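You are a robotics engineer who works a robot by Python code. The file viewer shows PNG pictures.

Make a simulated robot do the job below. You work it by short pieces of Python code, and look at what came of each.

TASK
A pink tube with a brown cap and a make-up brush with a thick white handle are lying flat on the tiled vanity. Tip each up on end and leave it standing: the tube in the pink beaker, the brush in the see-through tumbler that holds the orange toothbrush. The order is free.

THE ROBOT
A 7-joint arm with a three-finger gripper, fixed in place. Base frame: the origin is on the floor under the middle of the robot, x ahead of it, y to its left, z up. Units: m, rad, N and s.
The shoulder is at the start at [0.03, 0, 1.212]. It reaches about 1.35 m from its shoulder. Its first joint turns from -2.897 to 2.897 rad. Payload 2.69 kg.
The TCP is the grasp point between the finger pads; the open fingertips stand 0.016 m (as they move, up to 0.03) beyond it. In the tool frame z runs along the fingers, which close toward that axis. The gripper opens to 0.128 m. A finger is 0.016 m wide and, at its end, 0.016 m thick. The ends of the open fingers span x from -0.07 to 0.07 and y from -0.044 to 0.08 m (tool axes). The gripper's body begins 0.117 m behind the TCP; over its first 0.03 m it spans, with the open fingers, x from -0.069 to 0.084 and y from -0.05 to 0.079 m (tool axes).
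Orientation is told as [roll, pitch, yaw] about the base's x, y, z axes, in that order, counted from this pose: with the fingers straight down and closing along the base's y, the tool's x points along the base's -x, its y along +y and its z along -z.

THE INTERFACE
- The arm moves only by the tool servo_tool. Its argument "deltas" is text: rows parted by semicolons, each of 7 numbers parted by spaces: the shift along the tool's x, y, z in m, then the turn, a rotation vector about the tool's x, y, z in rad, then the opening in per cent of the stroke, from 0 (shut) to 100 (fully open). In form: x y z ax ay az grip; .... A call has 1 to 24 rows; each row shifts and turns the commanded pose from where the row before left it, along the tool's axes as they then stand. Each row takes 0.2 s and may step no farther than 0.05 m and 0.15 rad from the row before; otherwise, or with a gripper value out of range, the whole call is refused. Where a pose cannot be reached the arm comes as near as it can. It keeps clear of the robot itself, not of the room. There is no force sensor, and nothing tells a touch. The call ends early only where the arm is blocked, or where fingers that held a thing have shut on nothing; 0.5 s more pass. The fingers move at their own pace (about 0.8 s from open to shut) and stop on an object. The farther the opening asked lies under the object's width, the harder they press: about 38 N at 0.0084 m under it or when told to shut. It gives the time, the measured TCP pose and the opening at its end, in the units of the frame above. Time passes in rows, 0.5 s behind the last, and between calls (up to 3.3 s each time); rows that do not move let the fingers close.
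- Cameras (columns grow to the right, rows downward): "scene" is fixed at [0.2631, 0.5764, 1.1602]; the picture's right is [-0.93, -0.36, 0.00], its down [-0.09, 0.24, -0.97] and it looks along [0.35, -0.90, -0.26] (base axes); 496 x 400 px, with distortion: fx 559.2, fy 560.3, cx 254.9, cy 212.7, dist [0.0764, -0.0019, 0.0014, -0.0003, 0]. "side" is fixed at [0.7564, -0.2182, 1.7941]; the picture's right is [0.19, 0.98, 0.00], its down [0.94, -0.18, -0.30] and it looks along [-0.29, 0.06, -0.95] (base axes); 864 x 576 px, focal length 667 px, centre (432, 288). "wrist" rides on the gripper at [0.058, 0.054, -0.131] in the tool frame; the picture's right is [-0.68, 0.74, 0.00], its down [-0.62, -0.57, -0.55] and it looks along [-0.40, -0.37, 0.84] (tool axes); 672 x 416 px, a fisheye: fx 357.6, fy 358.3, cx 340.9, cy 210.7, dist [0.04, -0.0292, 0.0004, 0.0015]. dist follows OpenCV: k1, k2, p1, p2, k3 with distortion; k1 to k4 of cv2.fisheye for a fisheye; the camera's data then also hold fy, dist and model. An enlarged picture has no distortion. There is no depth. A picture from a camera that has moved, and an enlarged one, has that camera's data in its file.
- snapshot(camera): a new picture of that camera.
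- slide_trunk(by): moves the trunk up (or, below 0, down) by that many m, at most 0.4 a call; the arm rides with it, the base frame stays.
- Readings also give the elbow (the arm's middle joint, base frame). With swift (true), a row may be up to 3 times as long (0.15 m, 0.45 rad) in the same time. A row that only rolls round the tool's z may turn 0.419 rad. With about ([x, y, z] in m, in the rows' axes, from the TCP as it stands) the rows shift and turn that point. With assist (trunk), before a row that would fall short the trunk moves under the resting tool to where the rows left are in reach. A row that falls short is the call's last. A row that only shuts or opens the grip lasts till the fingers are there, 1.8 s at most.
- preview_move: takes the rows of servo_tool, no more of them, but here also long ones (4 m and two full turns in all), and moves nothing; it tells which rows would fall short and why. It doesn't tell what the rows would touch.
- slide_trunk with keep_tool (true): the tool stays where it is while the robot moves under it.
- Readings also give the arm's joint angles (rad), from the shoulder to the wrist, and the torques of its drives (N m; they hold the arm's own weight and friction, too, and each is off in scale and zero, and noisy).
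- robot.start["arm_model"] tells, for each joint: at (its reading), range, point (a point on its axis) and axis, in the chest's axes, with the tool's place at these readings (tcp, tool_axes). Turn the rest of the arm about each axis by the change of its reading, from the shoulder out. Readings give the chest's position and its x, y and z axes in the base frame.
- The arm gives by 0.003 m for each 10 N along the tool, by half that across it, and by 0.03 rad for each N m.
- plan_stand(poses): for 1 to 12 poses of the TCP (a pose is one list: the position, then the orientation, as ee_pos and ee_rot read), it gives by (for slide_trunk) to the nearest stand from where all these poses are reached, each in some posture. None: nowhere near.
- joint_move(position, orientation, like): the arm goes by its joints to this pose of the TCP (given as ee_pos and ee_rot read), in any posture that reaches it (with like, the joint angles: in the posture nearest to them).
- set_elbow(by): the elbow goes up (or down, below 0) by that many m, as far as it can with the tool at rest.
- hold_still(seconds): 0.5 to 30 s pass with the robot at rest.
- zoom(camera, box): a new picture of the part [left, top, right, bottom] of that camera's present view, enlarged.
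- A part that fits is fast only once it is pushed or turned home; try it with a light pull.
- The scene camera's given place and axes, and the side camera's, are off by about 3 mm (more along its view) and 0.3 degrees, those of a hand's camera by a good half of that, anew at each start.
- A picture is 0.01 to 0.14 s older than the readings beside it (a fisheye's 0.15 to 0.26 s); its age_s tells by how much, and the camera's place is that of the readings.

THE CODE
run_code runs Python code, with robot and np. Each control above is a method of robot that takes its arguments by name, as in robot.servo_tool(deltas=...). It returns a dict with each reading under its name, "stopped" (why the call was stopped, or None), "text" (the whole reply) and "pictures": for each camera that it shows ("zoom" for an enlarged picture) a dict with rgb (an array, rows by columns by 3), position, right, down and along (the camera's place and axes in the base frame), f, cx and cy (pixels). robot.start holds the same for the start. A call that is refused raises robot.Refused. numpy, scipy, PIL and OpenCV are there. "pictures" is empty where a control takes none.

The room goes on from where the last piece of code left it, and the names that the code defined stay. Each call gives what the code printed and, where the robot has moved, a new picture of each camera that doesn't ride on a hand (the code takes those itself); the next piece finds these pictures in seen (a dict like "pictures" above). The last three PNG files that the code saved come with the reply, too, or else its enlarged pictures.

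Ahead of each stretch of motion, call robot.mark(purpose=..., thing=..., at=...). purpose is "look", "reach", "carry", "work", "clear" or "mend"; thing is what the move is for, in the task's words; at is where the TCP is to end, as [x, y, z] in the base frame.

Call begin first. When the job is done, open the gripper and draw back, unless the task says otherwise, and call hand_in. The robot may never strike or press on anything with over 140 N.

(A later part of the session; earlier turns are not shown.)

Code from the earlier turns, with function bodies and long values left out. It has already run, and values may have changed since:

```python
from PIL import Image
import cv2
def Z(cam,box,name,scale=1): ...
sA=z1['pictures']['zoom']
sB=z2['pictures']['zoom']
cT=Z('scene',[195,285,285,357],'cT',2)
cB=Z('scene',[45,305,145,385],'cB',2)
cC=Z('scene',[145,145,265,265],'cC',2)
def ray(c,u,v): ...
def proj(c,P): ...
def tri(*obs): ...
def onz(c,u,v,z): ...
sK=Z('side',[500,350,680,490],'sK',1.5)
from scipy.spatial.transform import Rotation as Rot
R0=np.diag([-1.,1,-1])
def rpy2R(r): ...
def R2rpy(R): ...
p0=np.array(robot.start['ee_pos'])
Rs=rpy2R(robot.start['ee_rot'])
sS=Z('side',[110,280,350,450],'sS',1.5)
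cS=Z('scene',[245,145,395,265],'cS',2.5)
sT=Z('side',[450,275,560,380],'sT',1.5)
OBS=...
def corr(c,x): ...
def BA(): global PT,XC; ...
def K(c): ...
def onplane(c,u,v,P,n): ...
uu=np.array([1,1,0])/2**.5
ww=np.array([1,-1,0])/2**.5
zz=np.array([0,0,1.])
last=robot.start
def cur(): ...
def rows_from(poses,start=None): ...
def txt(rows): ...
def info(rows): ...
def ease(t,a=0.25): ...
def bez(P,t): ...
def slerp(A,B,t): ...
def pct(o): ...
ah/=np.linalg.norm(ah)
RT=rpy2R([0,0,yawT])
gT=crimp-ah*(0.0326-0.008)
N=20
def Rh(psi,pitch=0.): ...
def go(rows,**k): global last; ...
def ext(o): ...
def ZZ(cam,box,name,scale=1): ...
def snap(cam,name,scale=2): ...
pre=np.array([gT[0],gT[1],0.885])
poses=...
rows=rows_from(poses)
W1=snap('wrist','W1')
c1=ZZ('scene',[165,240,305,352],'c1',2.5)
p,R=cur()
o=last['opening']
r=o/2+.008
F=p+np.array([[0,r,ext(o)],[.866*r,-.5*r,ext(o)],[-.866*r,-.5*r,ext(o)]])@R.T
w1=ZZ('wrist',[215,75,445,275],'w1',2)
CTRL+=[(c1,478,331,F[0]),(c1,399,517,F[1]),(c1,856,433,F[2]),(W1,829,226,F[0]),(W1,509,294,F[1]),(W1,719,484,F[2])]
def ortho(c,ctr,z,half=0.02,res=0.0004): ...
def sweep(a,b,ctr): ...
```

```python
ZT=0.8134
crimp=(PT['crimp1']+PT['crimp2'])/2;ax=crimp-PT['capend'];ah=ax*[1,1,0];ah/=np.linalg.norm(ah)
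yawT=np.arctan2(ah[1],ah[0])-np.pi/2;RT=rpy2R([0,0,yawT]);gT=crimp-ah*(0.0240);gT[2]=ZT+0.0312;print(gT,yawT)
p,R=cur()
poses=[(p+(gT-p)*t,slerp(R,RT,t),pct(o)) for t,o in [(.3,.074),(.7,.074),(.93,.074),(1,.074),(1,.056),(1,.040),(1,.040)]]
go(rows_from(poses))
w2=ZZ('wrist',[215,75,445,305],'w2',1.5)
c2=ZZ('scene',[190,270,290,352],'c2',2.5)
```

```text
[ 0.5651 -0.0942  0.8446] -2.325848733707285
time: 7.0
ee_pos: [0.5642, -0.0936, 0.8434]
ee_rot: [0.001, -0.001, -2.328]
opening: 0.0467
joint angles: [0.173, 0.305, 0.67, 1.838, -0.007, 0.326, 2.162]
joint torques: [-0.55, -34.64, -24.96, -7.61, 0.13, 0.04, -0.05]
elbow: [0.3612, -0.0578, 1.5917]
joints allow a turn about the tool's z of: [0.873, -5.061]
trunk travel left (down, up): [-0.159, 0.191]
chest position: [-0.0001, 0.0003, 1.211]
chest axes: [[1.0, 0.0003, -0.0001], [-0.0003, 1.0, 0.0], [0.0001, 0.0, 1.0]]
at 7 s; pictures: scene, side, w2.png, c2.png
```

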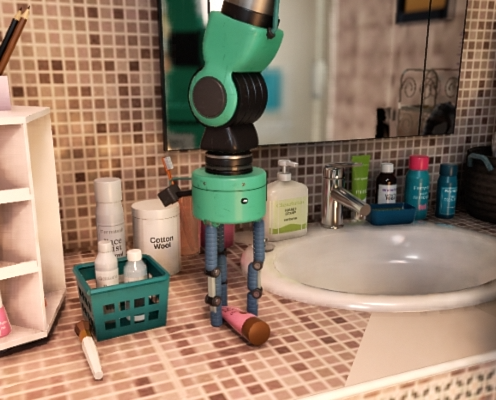

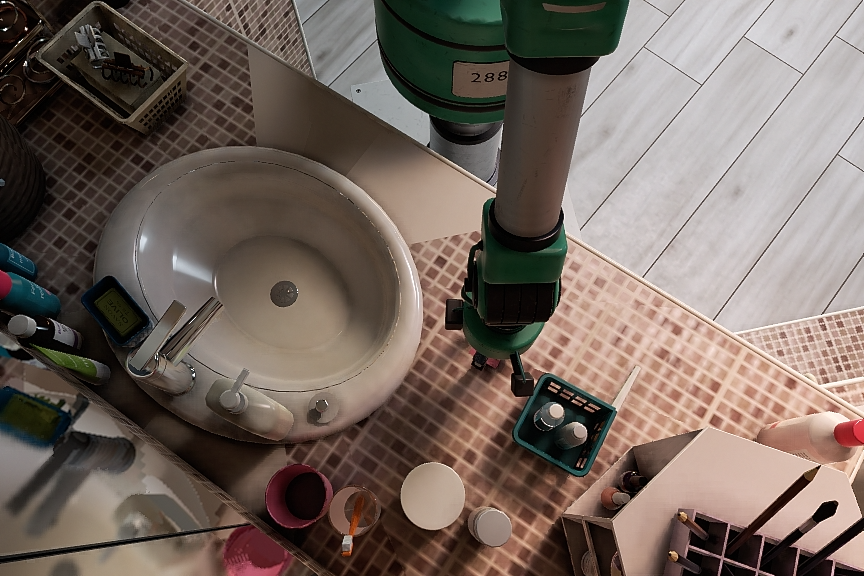

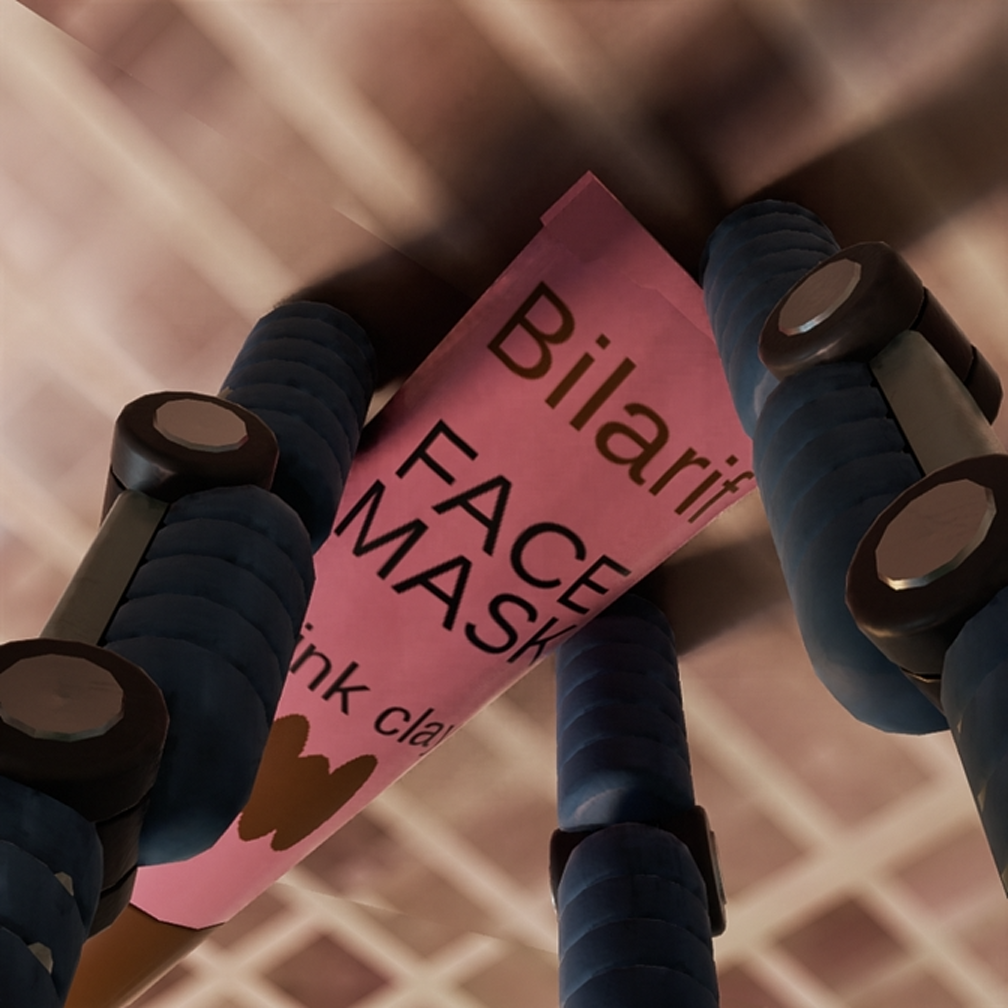

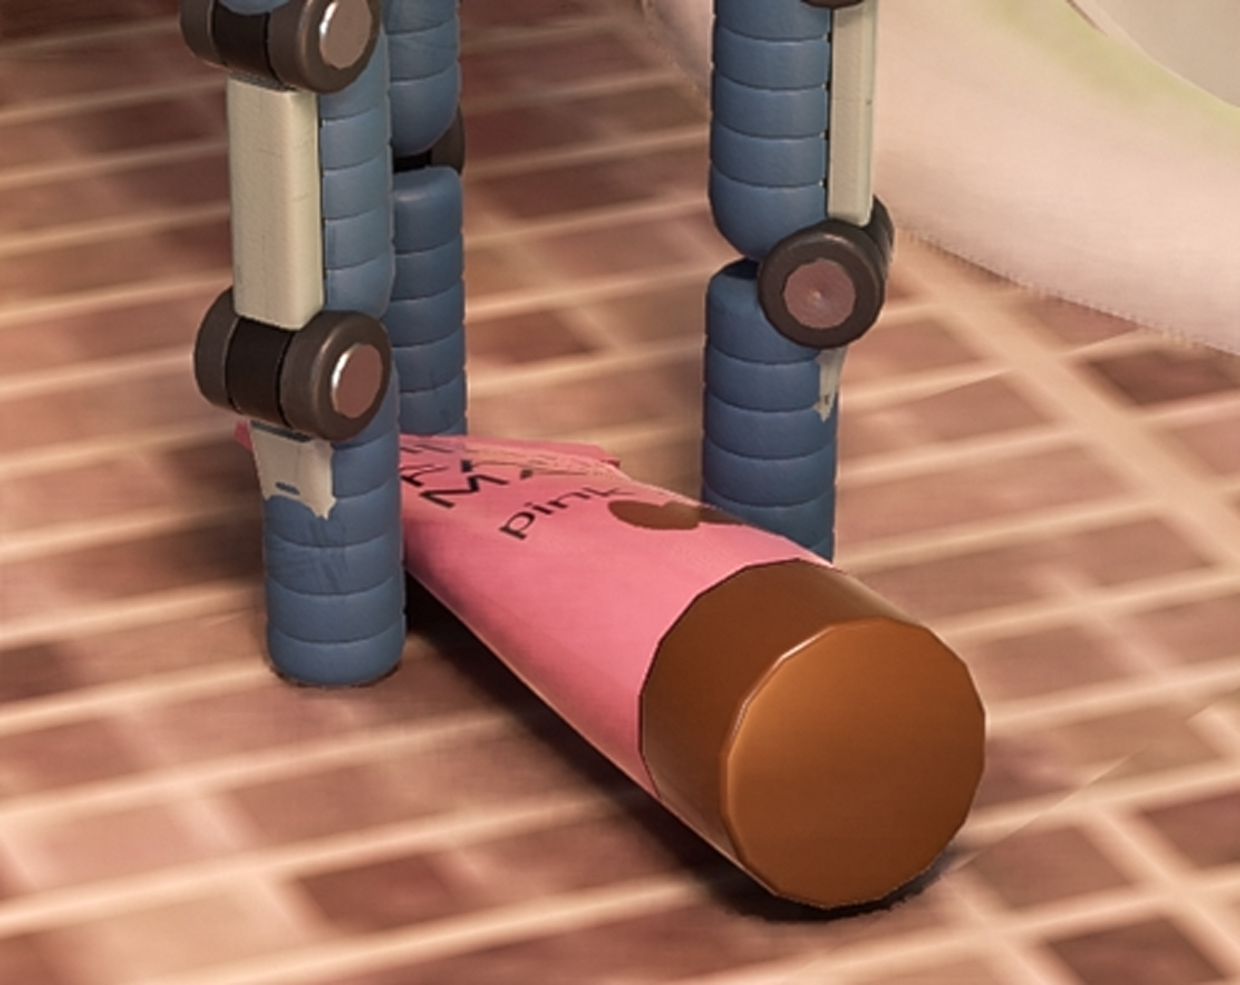

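```python
def uw(P): P=np.asarray(P);return np.stack([P@uu,P@ww,P[...,2]],-1)
print('soap base',[uw(onz(K(sS),u,v,.838)) for u,v in [(972,712),(965,680),(920,806),(890,817),(895,625)]])
print('soap shoulder',[uw(onz(K(sS),u,v,.925)) for u,v in [(521,604),(529,640),(577,508),(612,495)]])
print('soap side (scene)',[uw(onplane(K(cS),u,v,PT['pump'],ww)) for u,v in [(118,400),(135,352),(175,325),(268,292),(118,750),(522,380)]])
for n in ('beaker','tumbler','pump','plug','cotton'): print(n,uw(PT[n]))
p,R=cur()
capW=onplane(K(c2),853,763,PT['capend']-ah*0.001,ah)
capL=R.T@(capW-p);crL=R.T@(crimp-ah*0.001-p);print(capL,crL)
def cyl(a,b,r,n=12,m=6):
    a=np.array(a,float);b=np.array(b,float);d=(b-a)/np.linalg.norm(b-a);e=np.cross(d,[.3,.5,.81]);e/=np.linalg.norm(e);f=np.cross(d,e)
    return np.array([a+(b-a)*t+r*(np.cos(h)*e+np.sin(h)*f) for t in np.linspace(0,1,m) for h in np.arange(n)*2*np.pi/n])
def hand(o):
    r=o/2+.008;e=ext(o);P=[]
    for an in (90,-30,210):
        d=np.array([np.cos(np.radians(an)),np.sin(np.radians(an)),0]);t=np.cross(zz,d)
        P+=[cyl(d*r+zz*e,d*r+zz*(e-.08),.008,m=28)]
        for b in (.038,.080): k=d*(r+.013)+zz*(e-b);P+=[cyl(k-t*.0105,k+t*.0105,.0075,m=4)]
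        P+=[np.array([d*(r+.015)+zz*(e-b)+t*s for b in np.linspace(.038,.08,10) for s in (-.006,.006)])]
        P+=[cyl(d*(r+.013)+zz*(e-.08),d*.0443-zz*.118,.009,m=10)]
    P+=[cyl([0,0,-.117],[0,0,-.185],.051,n=32),cyl([0,0,-.185],[0,0,-.32],.05,n=24,m=8)]
    cc=np.array([.064,.06,-.143]);P+=[cyl(cc-zz*.02,cc+zz*.02,.023)]
    cc=np.array([-.052,.03,-.145]);P+=[cyl(cc-zz*.02,cc+zz*.02,.019)]
    return np.concatenate(P)
def sd_cyl(P,c,r,top):
    a=np.linalg.norm(P[:,:2]-np.array(c)[:2],axis=1)-r;b=P[:,2]-top
    return np.where((a>0)&(b>0),np.hypot(a,b),np.maximum(a,b))
def sd_ring(P,c,r,t,top):
    a=np.abs(np.linalg.norm(P[:,:2]-np.array(c)[:2],axis=1)-r)-t;b=P[:,2]-top
    return np.where((a>0)&(b>0),np.hypot(a,b),np.maximum(a,b))
def sd_poly(P,V,top):
    from scipy.spatial import ConvexHull
    H=ConvexHull(np.array(V)[:,:2]);a=(P[:,:2]@H.equations[:,:2].T+H.equations[:,2]).max(1)
    W=np.array(V)[H.vertices,:2];dd=[]
    for A,B in zip(W,np.roll(W,-1,0)):
        t=np.clip((P[:,:2]-A)@(B-A)/((B-A)@(B-A)),0,1);dd.append(np.linalg.norm(P[:,:2]-A-t[:,None]*(B-A),axis=1))
    a=np.where(a>0,np.min(dd,0),a);b=P[:,2]-top
    return np.where((a>0)&(b>0),np.hypot(a,b),np.maximum(a,b))
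def sd_seg(P,A,B,r):
    t=np.clip((P-A)@(B-A)/((B-A)@(B-A)),0,1);return np.linalg.norm(P-A-t[:,None]*(B-A),axis=1)-r
soapV=[onz(K(sS),u,v,.838) for u,v in [(972,712),(965,680),(920,806),(890,817),(895,625)]]+[onz(K(sS),u,v,.925) for u,v in [(521,604),(529,640),(577,508),(612,495)]]
tb0=tri((K(sB),516,258),(K(cC),420,700))[0];tb1=tri((K(sB),457,490),(K(cC),222,82))[0]
orgV=[PT['org_t1'],PT['org_t2'],PT['org_b1'],np.array([.81,.19,0]),np.array([.95,-.05,0]),np.array([.95,.19,0])]
baskV=[PT['bask_fl'],PT['bask_fr'],PT['bask_bl'],PT['bask_fr']+PT['bask_bl']-PT['bask_fl'],onz(K(sK),809,356,.886),onz(K(sK),819,378,.886),onz(K(sK),408,142,.886),onz(K(sK),638,762,.886)]
OB={'beaker':lambda P:sd_ring(P,PT['beaker'],.0382,.0013,.9052),'tumbler':lambda P:sd_ring(P,PT['tumbler'],.0297,.0013,.930),
'soap':lambda P:sd_poly(P,soapV,.94),'pump':lambda P:sd_cyl(P,PT['pump'],.04,.985)+np.where(P[:,2]<.96,.03,0),'plug':lambda P:sd_cyl(P,PT['plug'],.02,.854),
'cotton':lambda P:sd_cyl(P,PT['cotton'],.043,.933),'mist':lambda P:sd_cyl(P,PT['mist'],.024,.984),'tooth':lambda P:sd_seg(P,tb0,tb1,.006),
'org':lambda P:sd_poly(P,orgV,1.103),'basket':lambda P:sd_poly(P,baskV,.889),'bot1':lambda P:sd_cyl(P,PT['bot1'],.02,.915),'bot2':lambda P:sd_cyl(P,PT['bot2'],.02,.93),
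'sink':lambda P:sd_cyl(P,[.41,-.41],.245,.838),'mirror':lambda P:.829-P@ww}
def clear(P,names=None): return {n:round(float(OB[n](P).min()),4) for n in (names or OB)}
axL=(crL-capL)/np.linalg.norm(crL-capL);print(axL)
H=hand(0.055);H0=hand(0.047)
out=[]
for psi in range(-75,-38,4):
  for pit in (-5,0):
    RP=Rh(np.radians(psi),np.radians(pit))
    for du in np.arange(-.012,.001,.003):
      for dw in np.arange(-.012,.013,.003):
        if np.hypot(du,dw)>.0125: continue
        for z in (.932,.938,.944):
            c=PT['beaker']+uu*du+ww*dw;q=c-RP@capL;q[2]=z
            cl=clear(q+H@RP.T,['beaker','tumbler','soap','plug'])
            if cl['beaker']>0.001: out.append((z,min(cl['tumbler'],cl['soap'],cl['plug']),psi,pit,round(du,3),round(dw,3),cl))
for z in (.932,.938,.944):
    for o in sorted([o for o in out if o[0]==z],key=lambda o:-o[1])[:6]: print(o)
```

```text
soap base [array([0.1624, 0.7156, 0.838 ]), array([0.1554, 0.7098, 0.838 ]), array([0.1663, 0.7439, 0.838 ]), array([0.1613, 0.7509, 0.838 ]), array([0.1298, 0.7088, 0.838 ])]
soap shoulder [array([0.0708, 0.7567, 0.925 ]), array([0.0784, 0.7626, 0.925 ]), array([0.0668, 0.7297, 0.925 ]), array([0.072 , 0.7221, 0.925 ])]
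soap side (scene) [array([0.1694, 0.7364, 0.9224]), array([0.1651, 0.7364, 0.9335]), array([0.1548, 0.7364, 0.9391]), array([0.1308, 0.7364, 0.945 ]), array([0.1692, 0.7364, 0.8368]), array([0.0619, 0.7364, 0.9177])]
beaker [0.2386 0.7875 0.9052]
tumbler [0.3108 0.7587 0.9299]
pump [0.1166 0.7364 0.9838]
plug [0.1857 0.6777 0.8541]
cotton [0.382  0.6894 0.9323]
[ 0.0009 -0.096   0.0112] [0.0003 0.0241 0.0237]
[-0.0054  0.9946  0.1034]
(0.932, -0.0008, -39, -5, np.float64(-0.0), np.float64(-0.009), {'beaker': 0.0014, 'tumbler': -0.0008, 'soap': 0.0145, 'plug': 0.0253})
(0.932, -0.0009, -51, -5, np.float64(-0.003), np.float64(-0.012), {'beaker': 0.0012, 'tumbler': -0.0009, 'soap': 0.0177, 'plug': 0.0376})
(0.932, -0.0009, -39, -5, np.float64(-0.003), np.float64(-0.012), {'beaker': 0.0014, 'tumbler': -0.0009, 'soap': 0.0119, 'plug': 0.0258})
(0.932, -0.001, -55, -5, np.float64(-0.0), np.float64(-0.012), {'beaker': 0.0013, 'tumbler': -0.001, 'soap': 0.0232, 'plug': 0.0384})
(0.932, -0.001, -39, -5, np.float64(-0.003), np.float64(-0.009), {'beaker': 0.0012, 'tumbler': -0.001, 'soap': 0.0115, 'plug': 0.0243})
(0.932, -0.0011, -51, -5, np.float64(-0.0), np.float64(-0.012), {'beaker': 0.0014, 'tumbler': -0.0011, 'soap': 0.0207, 'plug': 0.038})
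(0.938, 0.0022, -51, 0, np.float64(-0.012), np.float64(0.003), {'beaker': 0.0016, 'tumbler': 0.0022, 'soap': 0.015, 'plug': 0.0411})
(0.938, 0.0021, -47, 0, np.float64(-0.012), np.float64(0.003), {'beaker': 0.0013, 'tumbler': 0.0021, 'soap': 0.01, 'plug': 0.0378})
(0.938, -0.0006, -39, 0, np.float64(-0.0), np.float64(-0.009), {'beaker': 0.0014, 'tumbler': -0.0006, 'soap': 0.0143, 'plug': 0.0382})
(0.938, -0.0007, -55, 0, np.float64(-0.012), np.float64(0.003), {'beaker': 0.0017, 'tumbler': -0.0007, 'soap': 0.0177, 'plug': 0.0453})
(0.938, -0.0008, -39, -5, np.float64(-0.0), np.float64(-0.009), {'beaker': 0.004, 'tumbler': -0.0008, 'soap': 0.0145, 'plug': 0.0302})
(0.938, -0.0008, -39, 0, np.float64(-0.003), np.float64(-0.012), {'beaker': 0.0013, 'tumbler': -0.0008, 'soap': 0.0117, 'plug': 0.0384})
(0.944, 0.0026, -43, 0, np.float64(-0.012), np.float64(0.003), {'beaker': 0.0025, 'tumbler': 0.0026, 'soap': 0.0053, 'plug': 0.0413})
(0.944, 0.0022, -51, 0, np.float64(-0.012), np.float64(0.003), {'beaker': 0.0027, 'tumbler': 0.0022, 'soap': 0.015, 'plug': 0.0465})
(0.944, 0.0021, -47, 0, np.float64(-0.012), np.float64(0.003), {'beaker': 0.0026, 'tumbler': 0.0021, 'soap': 0.01, 'plug': 0.0436})
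(0.944, 0.0018, -43, 0, np.float64(-0.012), np.float64(-0.0), {'beaker': 0.0018, 'tumbler': 0.0018, 'soap': 0.0057, 'plug': 0.0418})
(0.944, 0.0018, -39, -5, np.float64(-0.012), np.float64(-0.003), {'beaker': 0.0019, 'tumbler': 0.0038, 'soap': 0.0018, 'plug': 0.0312})
(0.944, 0.0016, -39, 0, np.float64(-0.012), np.float64(-0.003), {'beaker': 0.0017, 'tumbler': 0.0026, 'soap': 0.0016, 'plug': 0.0403})
at 7 s; pictures: none, as the robot has not moved
```

```python
OB['tumbler']=lambda P:sd_cyl(P,PT['tumbler'],.031,.930)
out=[]
Hs=H[H[:,2]>-.19]
for psi in range(-48,-14,3):
  for pit in (-6,-3,0):
    RP=Rh(np.radians(psi),np.radians(pit));HH=Hs@RP.T
    for du in np.arange(-.012,.007,.003):
      for dw in np.arange(-.012,.013,.003):
        if np.hypot(du,dw)>.0125: continue
        for z in (.933,.937,.941):
            c=PT['beaker']+uu*du+ww*dw;q=c-RP@capL;q[2]=z
            cl=clear(q+HH,['beaker','tumbler'])
            if cl['beaker']>0.001 and cl['tumbler']>0:
                cl.update(clear(q+HH,['soap','plug']));out.append((z,min(cl['tumbler'],cl['soap'],cl['plug']),psi,pit,round(float(du),3),round(float(dw),3),cl,round(float((q+RP@capL)[2]),4)))
for z in (.933,.937,.941):
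    for o in sorted([o for o in out if o[0]==z],key=lambda o:-o[1])[:8]: print(o)
```

```text
(0.933, 0.0029, -33, -6, -0.003, -0.012, {'beaker': 0.0027, 'tumbler': 0.0029, 'soap': 0.0049, 'plug': 0.0208}, 0.8387)
(0.933, 0.0029, -30, -6, -0.0, -0.012, {'beaker': 0.0025, 'tumbler': 0.0029, 'soap': 0.0046, 'plug': 0.0193}, 0.8387)
(0.933, 0.0021, -30, -3, -0.003, -0.012, {'beaker': 0.0023, 'tumbler': 0.0029, 'soap': 0.0021, 'plug': 0.0236}, 0.8378)
(0.933, 0.0021, -27, -6, 0.003, -0.012, {'beaker': 0.0015, 'tumbler': 0.0021, 'soap': 0.0044, 'plug': 0.0178}, 0.8387)
(0.933, 0.0021, -27, -3, -0.0, -0.012, {'beaker': 0.0018, 'tumbler': 0.0026, 'soap': 0.0021, 'plug': 0.0229}, 0.8378)
(0.933, 0.0017, -36, -6, -0.006, -0.009, {'beaker': 0.0012, 'tumbler': 0.0017, 'soap': 0.005, 'plug': 0.0208}, 0.8387)
(0.933, 0.0016, -30, -6, -0.003, -0.012, {'beaker': 0.0028, 'tumbler': 0.0056, 'soap': 0.0016, 'plug': 0.0188}, 0.8387)
(0.933, 0.0016, -30, -6, -0.0, -0.009, {'beaker': 0.0023, 'tumbler': 0.0016, 'soap': 0.0042, 'plug': 0.018}, 0.8387)
(0.937, 0.0029, -33, -6, -0.003, -0.012, {'beaker': 0.0058, 'tumbler': 0.0029, 'soap': 0.0049, 'plug': 0.0244}, 0.8427)
(0.937, 0.0029, -30, -6, -0.0, -0.012, {'beaker': 0.0047, 'tumbler': 0.0029, 'soap': 0.0046, 'plug': 0.0228}, 0.8427)
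(0.937, 0.0021, -30, -3, -0.003, -0.012, {'beaker': 0.0041, 'tumbler': 0.0029, 'soap': 0.0021, 'plug': 0.0275}, 0.8418)
(0.937, 0.0021, -27, -6, 0.003, -0.012, {'beaker': 0.0015, 'tumbler': 0.0021, 'soap': 0.0044, 'plug': 0.0216}, 0.8427)
(0.937, 0.0021, -27, -3, -0.0, -0.012, {'beaker': 0.0018, 'tumbler': 0.0026, 'soap': 0.0021, 'plug': 0.0268}, 0.8418)
(0.937, 0.0017, -36, -6, -0.006, -0.009, {'beaker': 0.0012, 'tumbler': 0.0017, 'soap': 0.005, 'plug': 0.0246}, 0.8427)
(0.937, 0.0016, -30, -6, -0.003, -0.012, {'beaker': 0.0063, 'tumbler': 0.0056, 'soap': 0.0016, 'plug': 0.0224}, 0.8427)
(0.937, 0.0016, -30, -6, -0.0, -0.009, {'beaker': 0.0032, 'tumbler': 0.0016, 'soap': 0.0042, 'plug': 0.0217}, 0.8427)
(0.941, 0.0029, -33, -6, -0.003, -0.012, {'beaker': 0.0072, 'tumbler': 0.0029, 'soap': 0.0049, 'plug': 0.0279}, 0.8467)
(0.941, 0.0029, -30, -6, -0.0, -0.012, {'beaker': 0.0064, 'tumbler': 0.0029, 'soap': 0.0046, 'plug': 0.0265}, 0.8467)
(0.941, 0.0023, -45, 0, -0.012, 0.003, {'beaker': 0.0012, 'tumbler': 0.0023, 'soap': 0.0076, 'plug': 0.0397}, 0.845)
(0.941, 0.0021, -30, -3, -0.003, -0.012, {'beaker': 0.0059, 'tumbler': 0.0029, 'soap': 0.0021, 'plug': 0.0314}, 0.8458)
(0.941, 0.0021, -27, -6, 0.003, -0.012, {'beaker': 0.0039, 'tumbler': 0.0021, 'soap': 0.0044, 'plug': 0.0254}, 0.8467)
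(0.941, 0.0021, -27, -3, -0.0, -0.012, {'beaker': 0.0043, 'tumbler': 0.0026, 'soap': 0.0021, 'plug': 0.0308}, 0.8458)
(0.941, 0.002, -48, 0, -0.012, 0.003, {'beaker': 0.0014, 'tumbler': 0.002, 'soap': 0.0113, 'plug': 0.0413}, 0.845)
(0.941, 0.0018, -33, -3, -0.006, -0.009, {'beaker': 0.0027, 'tumbler': 0.002, 'soap': 0.0018, 'plug': 0.0314}, 0.8458)
at 7 s; pictures: none, as the robot has not moved
```

```python
OB['table']=lambda P:P[:,2]-ZT
RP=Rh(np.radians(-31),np.radians(-5.5))
cT0=PT['beaker']+uu*(-.002)+ww*(-.011);qF=cT0-RP@capL;qF[2]=.933
for o in (.047,.055,.058,.06):
    print(o,[clear(qF-RP[:,2]*b+zz*h+hand(o)@RP.T,['beaker','tumbler','soap']) for b,h in [(0,0),(.008,.004),(.016,.012),(.022,.03)]])
tubeP=np.concatenate([cyl(capL,capL+axL*.06,.0165),cyl(capL+axL*.06,crL,.022)])
hov=qF.copy();hov[2]=1.017
p,R=cur()
N=20
poses=[]
for i in range(1,N+1):
    t=float(ease(i/N,.2));s=float(ease((i-2)/(N-4),.2))
    poses.append((bez([p,p+[0,0,.14],np.array([.60,-.30,1.09]),hov+[-.01,0,.07],hov],t),slerp(R,RP,s),pct(.040)))
rows=rows_from(poses);info(rows)
for q,Q,g in poses:
    cl=clear(q+np.concatenate([H0,tubeP])@Q.T);k=sorted(cl,key=cl.get)[:3];print(q,[(n,cl[n]) for n in k])
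print(robot.preview_move(deltas=txt(rows_from(poses+[(qF,RP,pct(.04))])))['text'])
```

```text
0.047 [{'beaker': 0.003, 'tumbler': 0.0055, 'soap': 0.007}, {'beaker': 0.0081, 'tumbler': 0.0108, 'soap': 0.0062}, {'beaker': 0.0161, 'tumbler': 0.0112, 'soap': 0.0079}, {'beaker': 0.0324, 'tumbler': 0.0194, 'soap': 0.0098}]
0.055 [{'beaker': 0.0025, 'tumbler': 0.0029, 'soap': 0.0036}, {'beaker': 0.0065, 'tumbler': 0.0074, 'soap': 0.0027}, {'beaker': 0.0144, 'tumbler': 0.0078, 'soap': 0.005}, {'beaker': 0.0322, 'tumbler': 0.0157, 'soap': 0.0059}]
0.058 [{'beaker': 0.002, 'tumbler': 0.002, 'soap': 0.0023}, {'beaker': 0.0059, 'tumbler': 0.0061, 'soap': 0.0014}, {'beaker': 0.0138, 'tumbler': 0.0065, 'soap': 0.004}, {'beaker': 0.0316, 'tumbler': 0.0143, 'soap': 0.0045}]
0.06 [{'beaker': 0.0016, 'tumbler': 0.0014, 'soap': 0.0014}, {'beaker': 0.0055, 'tumbler': 0.0052, 'soap': 0.0006}, {'beaker': 0.0134, 'tumbler': 0.0057, 'soap': 0.0033}, {'beaker': 0.0312, 'tumbler': 0.0134, 'soap': 0.0036}]
20 rows; max step 0.0359 0.131
[ 0.5642 -0.0937  0.8478] [('table', -0.011), ('basket', 0.0424), ('bot1', 0.0579)]
[ 0.5644 -0.0948  0.8607] [('table', 0.0019), ('basket', 0.0424), ('bot1', 0.0706)]
[ 0.5653 -0.0993  0.8817] [('table', 0.0234), ('basket', 0.043), ('sink', 0.0747)]
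[ 0.5677 -0.1104  0.9097] [('basket', 0.0526), ('table', 0.0528), ('sink', 0.0756)]
[ 0.572  -0.1287  0.9395] [('basket', 0.0725), ('table', 0.0806), ('sink', 0.0839)]
[ 0.5781 -0.1513  0.9666] [('basket', 0.0947), ('table', 0.097), ('sink', 0.0985)]
[ 0.5858 -0.1768  0.9907] [('cotton', 0.0988), ('sink', 0.1045), ('table', 0.1106)]
[ 0.595  -0.2038  1.0115] [('cotton', 0.0972), ('sink', 0.1049), ('table', 0.1221)]
[ 0.6055 -0.2313  1.0289] [('cotton', 0.1035), ('sink', 0.1085), ('tumbler', 0.1249)]
[ 0.6171 -0.258   1.0426] [('cotton', 0.1038), ('pump', 0.109), ('sink', 0.114)]
[ 0.6293 -0.2832  1.0526] [('pump', 0.0877), ('soap', 0.1072), ('cotton', 0.1083)]
[ 0.642  -0.3061  1.0588] [('pump', 0.0737), ('soap', 0.0953), ('tumbler', 0.1)]
[ 0.6546 -0.326   1.0612] [('pump', 0.0671), ('soap', 0.071), ('tumbler', 0.0778)]
[ 0.6666 -0.3427  1.0597] [('pump', 0.0553), ('soap', 0.058), ('tumbler', 0.059)]
[ 0.6777 -0.3557  1.0544] [('tumbler', 0.0451), ('pump', 0.0462), ('beaker', 0.0495)]
[ 0.6871 -0.3649  1.0454] [('tumbler', 0.0367), ('pump', 0.0376), ('mirror', 0.0406)]
[ 0.6935 -0.3698  1.0346] [('pump', 0.0272), ('tumbler', 0.0312), ('mirror', 0.0341)]
[ 0.6968 -0.3716  1.0254] [('pump', 0.021), ('beaker', 0.027), ('tumbler', 0.0294)]
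[ 0.6981 -0.372   1.0192] [('pump', 0.0195), ('beaker', 0.0216), ('tumbler', 0.029)]
[ 0.6985 -0.372   1.017 ] [('pump', 0.0187), ('beaker', 0.0198), ('tumbler', 0.0289)]
would fall short: row 10, 11, 12, 13, 14, 15, 16, 17, 18, 19, 20, 21 (row 10: joint 3, 7 at its end (1 is at the shoulder); short by 0.014 m and 0.07 rad; another posture of the arm reaches the last pose; with assist the robot looks for a place from which the rows are in reach)
at 7 s; pictures: scene, side
```

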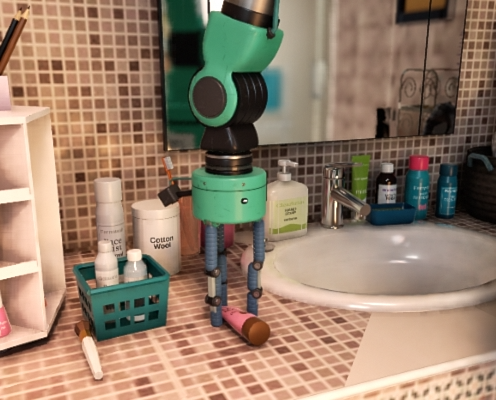

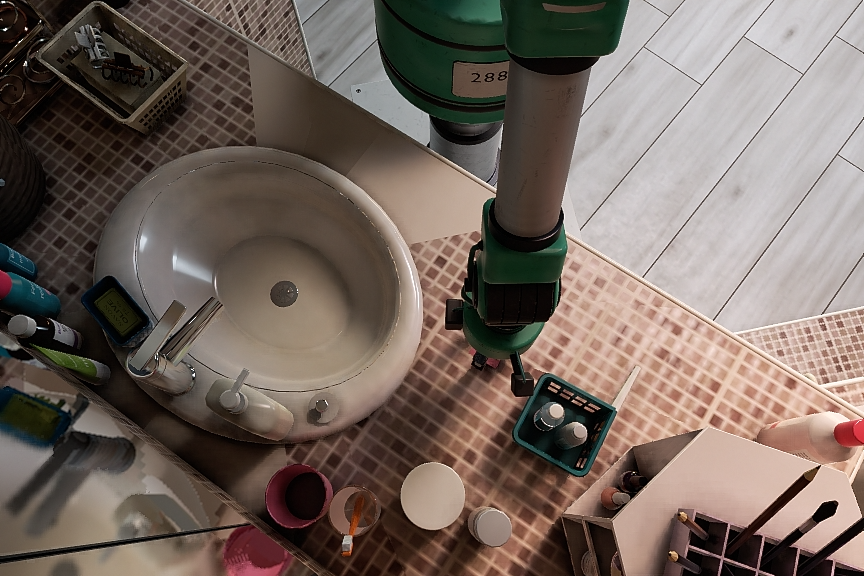

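```python
def bear(q): return np.arctan2(q[1]-.0003,q[0]-.03)
def Rz(a): return Rot.from_rotvec([0,0,a]).as_matrix()
def decomp(q,Q):
    # Q = Rz(bear) @ Ry(-tilt) @ Rx(side) @ Rz(yaw) @ R0
    a=Rot.from_matrix(Rz(-bear(q))@Q@R0.T).as_euler('YXZ');return a
def compose(q,a): return Rz(bear(q))@Rot.from_euler('YXZ',a).as_matrix()@R0
a0=decomp(p,R);a1=decomp(hov,RP);print(a0,a1)
poses=[]
for i in range(1,N+1):
    t=float(ease(i/N,.2));s=float(ease((i-2)/(N-3),.2));s2=float(ease((i-11)/8,.3))
    q=bez([p,p+[0,0,.14],np.array([.64,-.26,1.09]),hov+[-.01,0.01,.07],hov],t)
    a=a0+(a1-a0)*s;a[1]=a1[1]*s2+a0[1]*(1-s2)
    poses.append((q,compose(q,a),pct(.040)))
rows=rows_from(poses);info(rows)
for q,Q,g in poses:
    cl=clear(q+np.concatenate([H0,tubeP])@Q.T);k=sorted(cl,key=cl.get)[:3];print(q,q-Q[:,2]*.28,[(n,cl[n]) for n in k])
print(robot.preview_move(deltas=txt(rows_from(poses+[(qF,RP,pct(.04))])))['text'])
```

```text
[-0.0003 -0.0014 -2.154 ] [-1.6668 -0.0327 -1.5676]
20 rows; max step 0.0346 0.1297
[ 0.5642 -0.0937  0.8478] [ 0.5642 -0.0933  1.1278] [('table', -0.011), ('basket', 0.0423), ('bot1', 0.0579)]
[ 0.5646 -0.0945  0.8607] [ 0.5646 -0.0942  1.1407] [('table', 0.0019), ('basket', 0.0421), ('bot1', 0.0706)]
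[ 0.5663 -0.0982  0.8817] [ 0.5613 -0.0969  1.1616] [('table', 0.0232), ('basket', 0.0416), ('bot1', 0.0758)]
[ 0.5705 -0.1074  0.9097] [ 0.5507 -0.1031  1.189 ] [('basket', 0.0499), ('table', 0.0523), ('bot1', 0.0738)]
[ 0.5776 -0.1229  0.9395] [ 0.5335 -0.1125  1.2158] [('basket', 0.0638), ('bot1', 0.0787), ('table', 0.0819)]
[ 0.5865 -0.1424  0.9666] [ 0.5111 -0.1226  1.2355] [('basket', 0.084), ('bot1', 0.0862), ('cotton', 0.1006)]
[ 0.5969 -0.1649  0.9907] [ 0.4912 -0.1337  1.248 ] [('cotton', 0.091), ('bot1', 0.1036), ('basket', 0.1069)]
[ 0.6082 -0.1893  1.0115] [ 0.4745 -0.1451  1.2535] [('cotton', 0.0851), ('sink', 0.1214), ('basket', 0.1224)]
[ 0.6201 -0.2148  1.0289] [ 0.4611 -0.1564  1.2518] [('cotton', 0.0914), ('tumbler', 0.1208), ('sink', 0.1226)]
[ 0.6321 -0.2405  1.0426] [ 0.4508 -0.1676  1.2432] [('cotton', 0.0939), ('tumbler', 0.116), ('sink', 0.1247)]
[ 0.6439 -0.2655  1.0526] [ 0.4436 -0.1784  1.2278] [('cotton', 0.0927), ('tumbler', 0.1093), ('pump', 0.1107)]
[ 0.6552 -0.2892  1.0588] [ 0.4393 -0.1885  1.206 ] [('cotton', 0.0832), ('pump', 0.0939), ('tumbler', 0.0966)]
[ 0.6657 -0.3109  1.0612] [ 0.4379 -0.1975  1.1781] [('cotton', 0.0767), ('tumbler', 0.0768), ('pump', 0.0797)]
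[ 0.6751 -0.33    1.0597] [ 0.4391 -0.2056  1.1446] [('tumbler', 0.0539), ('pump', 0.067), ('mirror', 0.0691)]
[ 0.6832 -0.3461  1.0544] [ 0.4424 -0.213   1.1061] [('tumbler', 0.039), ('beaker', 0.0505), ('mirror', 0.0531)]
[ 0.69   -0.3586  1.0454] [ 0.4476 -0.2196  1.0639] [('tumbler', 0.0299), ('mirror', 0.0414), ('beaker', 0.0419)]
[ 0.6945 -0.3665  1.0346] [ 0.4533 -0.2244  1.0279] [('tumbler', 0.0267), ('pump', 0.0308), ('beaker', 0.0343)]
[ 0.697  -0.3702  1.0254] [ 0.4574 -0.227   1.0035] [('pump', 0.0225), ('beaker', 0.0263), ('tumbler', 0.0276)]
[ 0.6981 -0.3717  1.0192] [ 0.4592 -0.2282  0.9923] [('pump', 0.0198), ('beaker', 0.0215), ('tumbler', 0.0288)]
[ 0.6985 -0.372   1.017 ] [ 0.4596 -0.2285  0.9902] [('pump', 0.0187), ('beaker', 0.0198), ('tumbler', 0.0289)]
every row is in reach
at 7 s; pictures: scene, side
```

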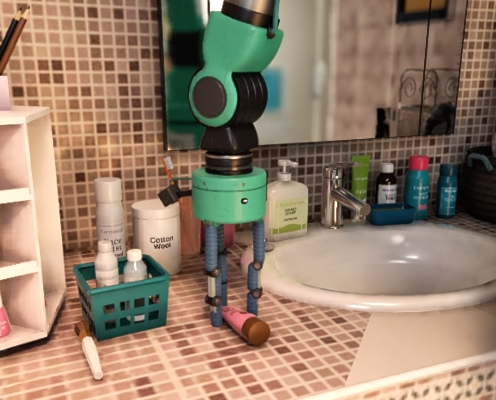

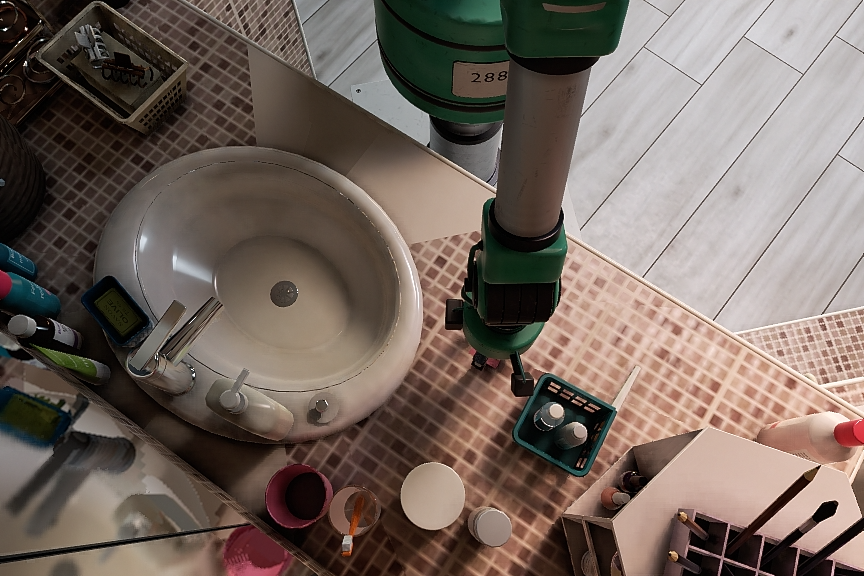

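```python
robot.mark(purpose='carry',thing='pink tube with a brown cap',at=[float(x) for x in qF])
go(rows)
cmd=(poses[-1][0],poses[-1][1])
W3=snap('wrist','W3')
c3=ZZ('scene',[150,100,330,260],'c3',2.5)
s3=ZZ('side',[190,360,430,560],'s3',1.5)
p,R=cur();print(p-cmd[0],Rot.from_matrix(R@cmd[1].T).as_rotvec())
print(proj(K(c3),[p+R@capL,p+R@crL]),proj(K(s3),[p+R@capL,p+R@crL]))
```

```text
time: 11.4
ee_pos: [0.6987, -0.3705, 1.019]
ee_rot: [1.667, 0.0, -2.108]
opening: 0.0465
joint angles: [0.487, 0.305, 1.051, 1.627, 0.051, -1.51, 1.562]
joint torques: [-0.92, -36.58, -27.08, -7.16, -0.03, -1.9, 0.02]
elbow: [0.3497, -0.1667, 1.4892]
joints allow a turn about the tool's z of: [1.396, -4.538]
trunk travel left (down, up): [-0.159, 0.191]
chest position: [0.0005, 0.0001, 1.2106]
chest axes: [[1.0, 0.0003, -0.0003], [-0.0003, 1.0, 0.0001], [0.0003, -0.0001, 1.0]]
[0.0002 0.0015 0.002 ] [-0.0001 -0.0002  0.0038]
[[484.7326 564.0537]
 [478.3358 177.3845]] [[597.8075 550.6344]
 [501.2953 547.0266]]
at 11 s; pictures: scene, side, W3.png, c3.png, s3.png
```

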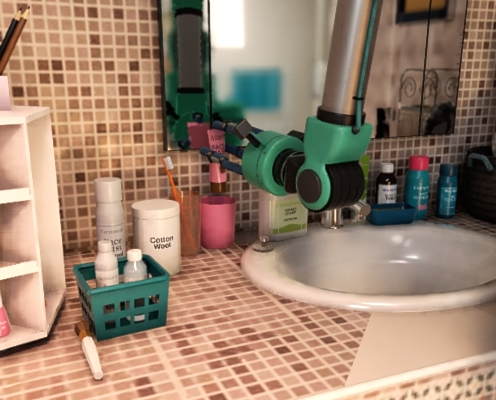

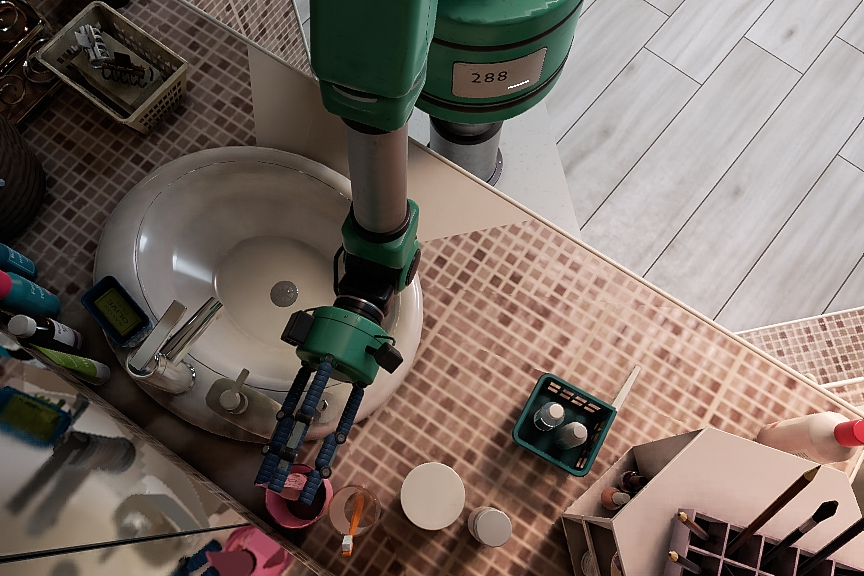

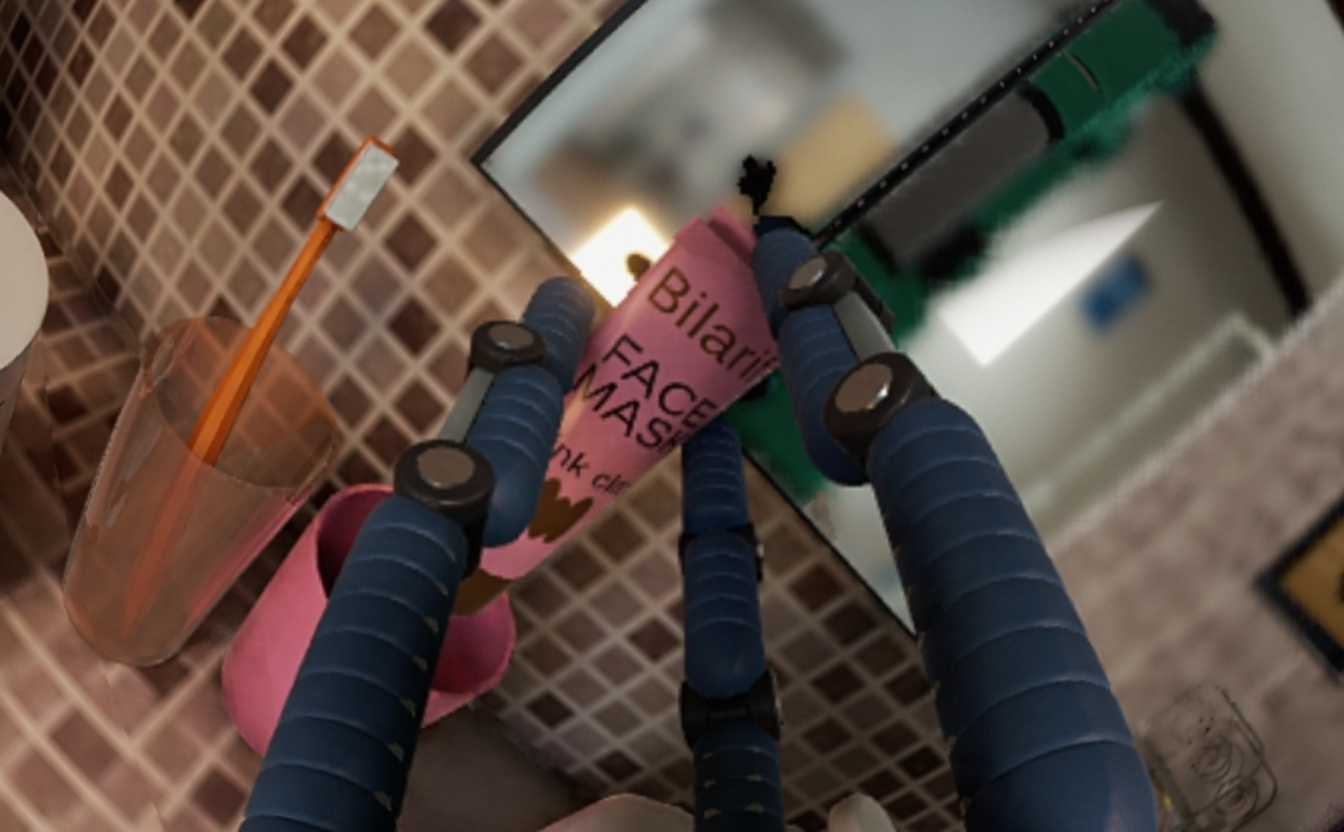

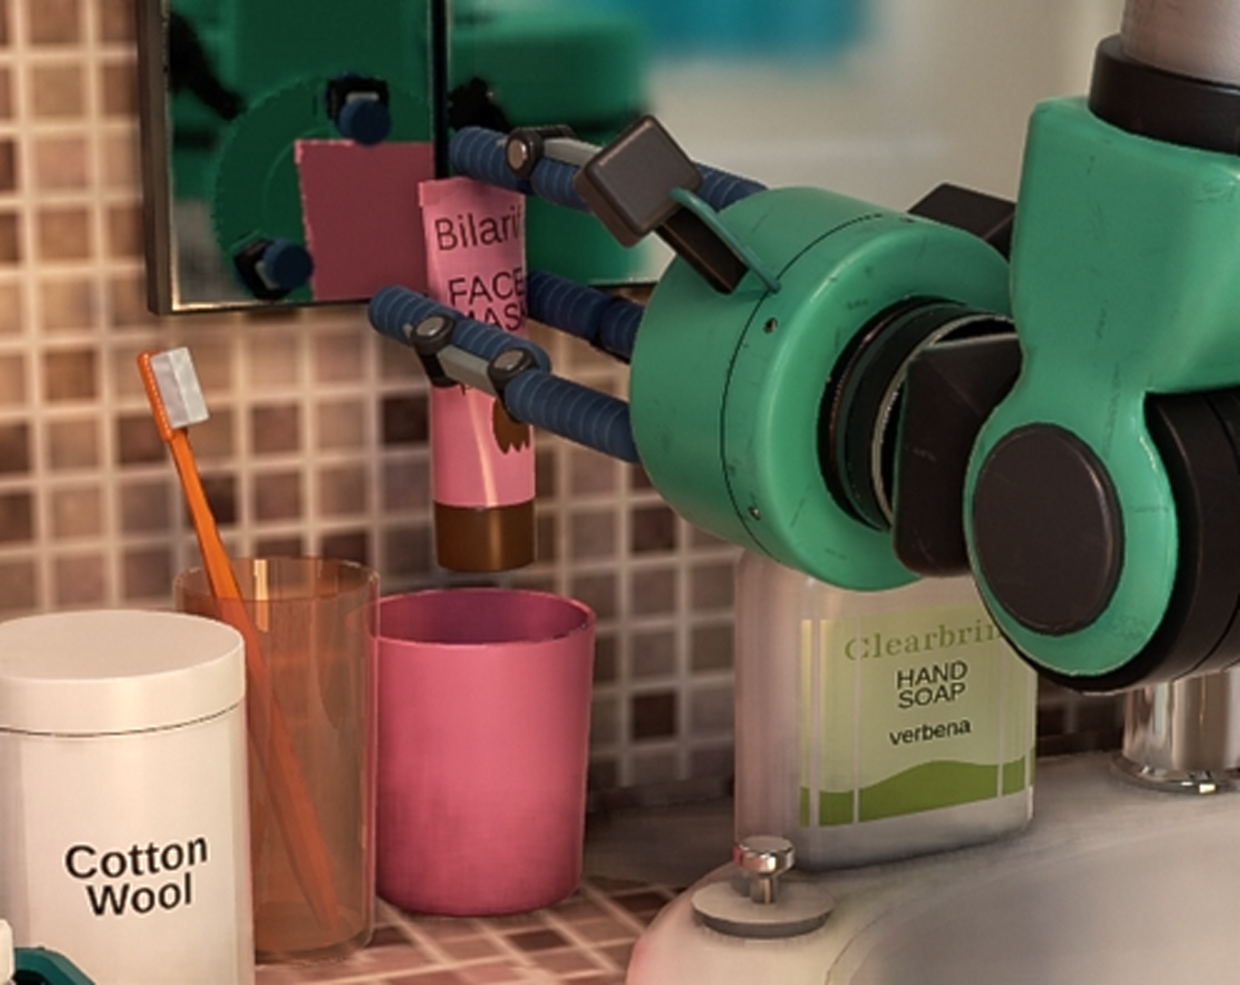

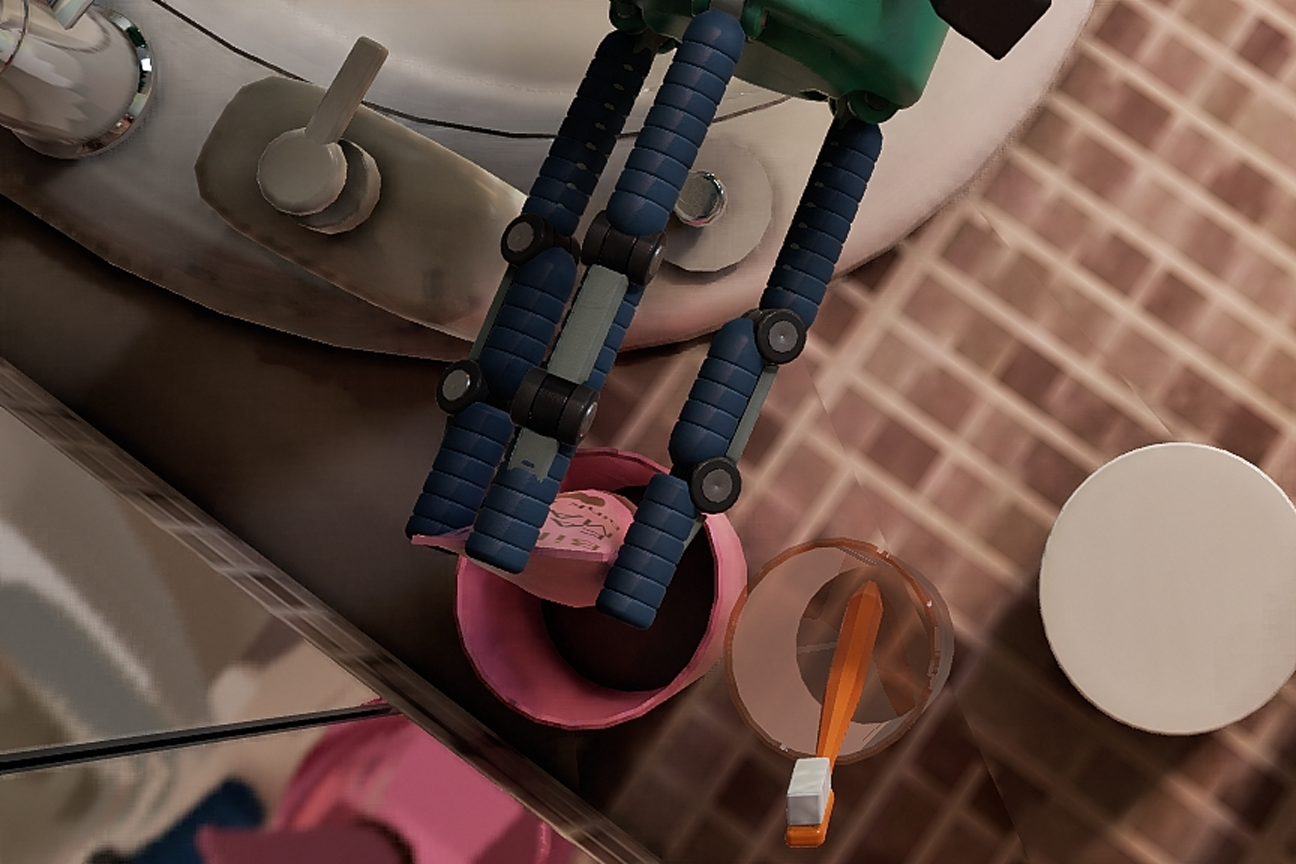

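```python
st=((p+cmd[0])/2,slerp(R,cmd[1],.5))
qF2=qF+[0.0003,-0.0008,0.0]
poses=[(st[0]+(qF2-st[0])*float(ease(i/7,.35)),slerp(st[1],RP,i/7),pct(.040)) for i in range(1,8)]
rows=rows_from(poses,st);info(rows)
go(rows);cmd=(poses[-1][0],poses[-1][1])
W4=snap('wrist','W4')
c4=ZZ('scene',[160,160,290,264],'c4',2.5)
s4=ZZ('side',[220,390,400,550],'s4',1.5)
p,R=cur();print(p-cmd[0],Rot.from_matrix(R@cmd[1].T).as_rotvec(),p+R@capL)
```

```text
7 rows; max step 0.0187 0.0003
time: 13.1
ee_pos: [0.7004, -0.3708, 0.9334]
ee_rot: [1.665, 0.0, -2.108]
opening: 0.0465
joint angles: [0.489, 0.475, 1.096, 1.489, 0.047, -1.585, 1.567]
joint torques: [-0.78, -39.18, -24.95, -5.32, -0.02, -1.96, -0.14]
elbow: [0.3816, -0.1889, 1.4078]
joints allow a turn about the tool's z of: [1.396, -4.538]
trunk travel left (down, up): [-0.159, 0.191]
chest position: [0.0004, 0.0003, 1.2106]
chest axes: [[1.0, 0.0003, -0.0002], [-0.0003, 1.0, 0.0], [0.0002, 0.0, 1.0]]
[0.0016 0.002  0.0004] [0.0009 0.0015 0.0038] [ 0.7182 -0.3804  0.8389]
at 13 s; pictures: scene, side, W4.png, c4.png, s4.png
```

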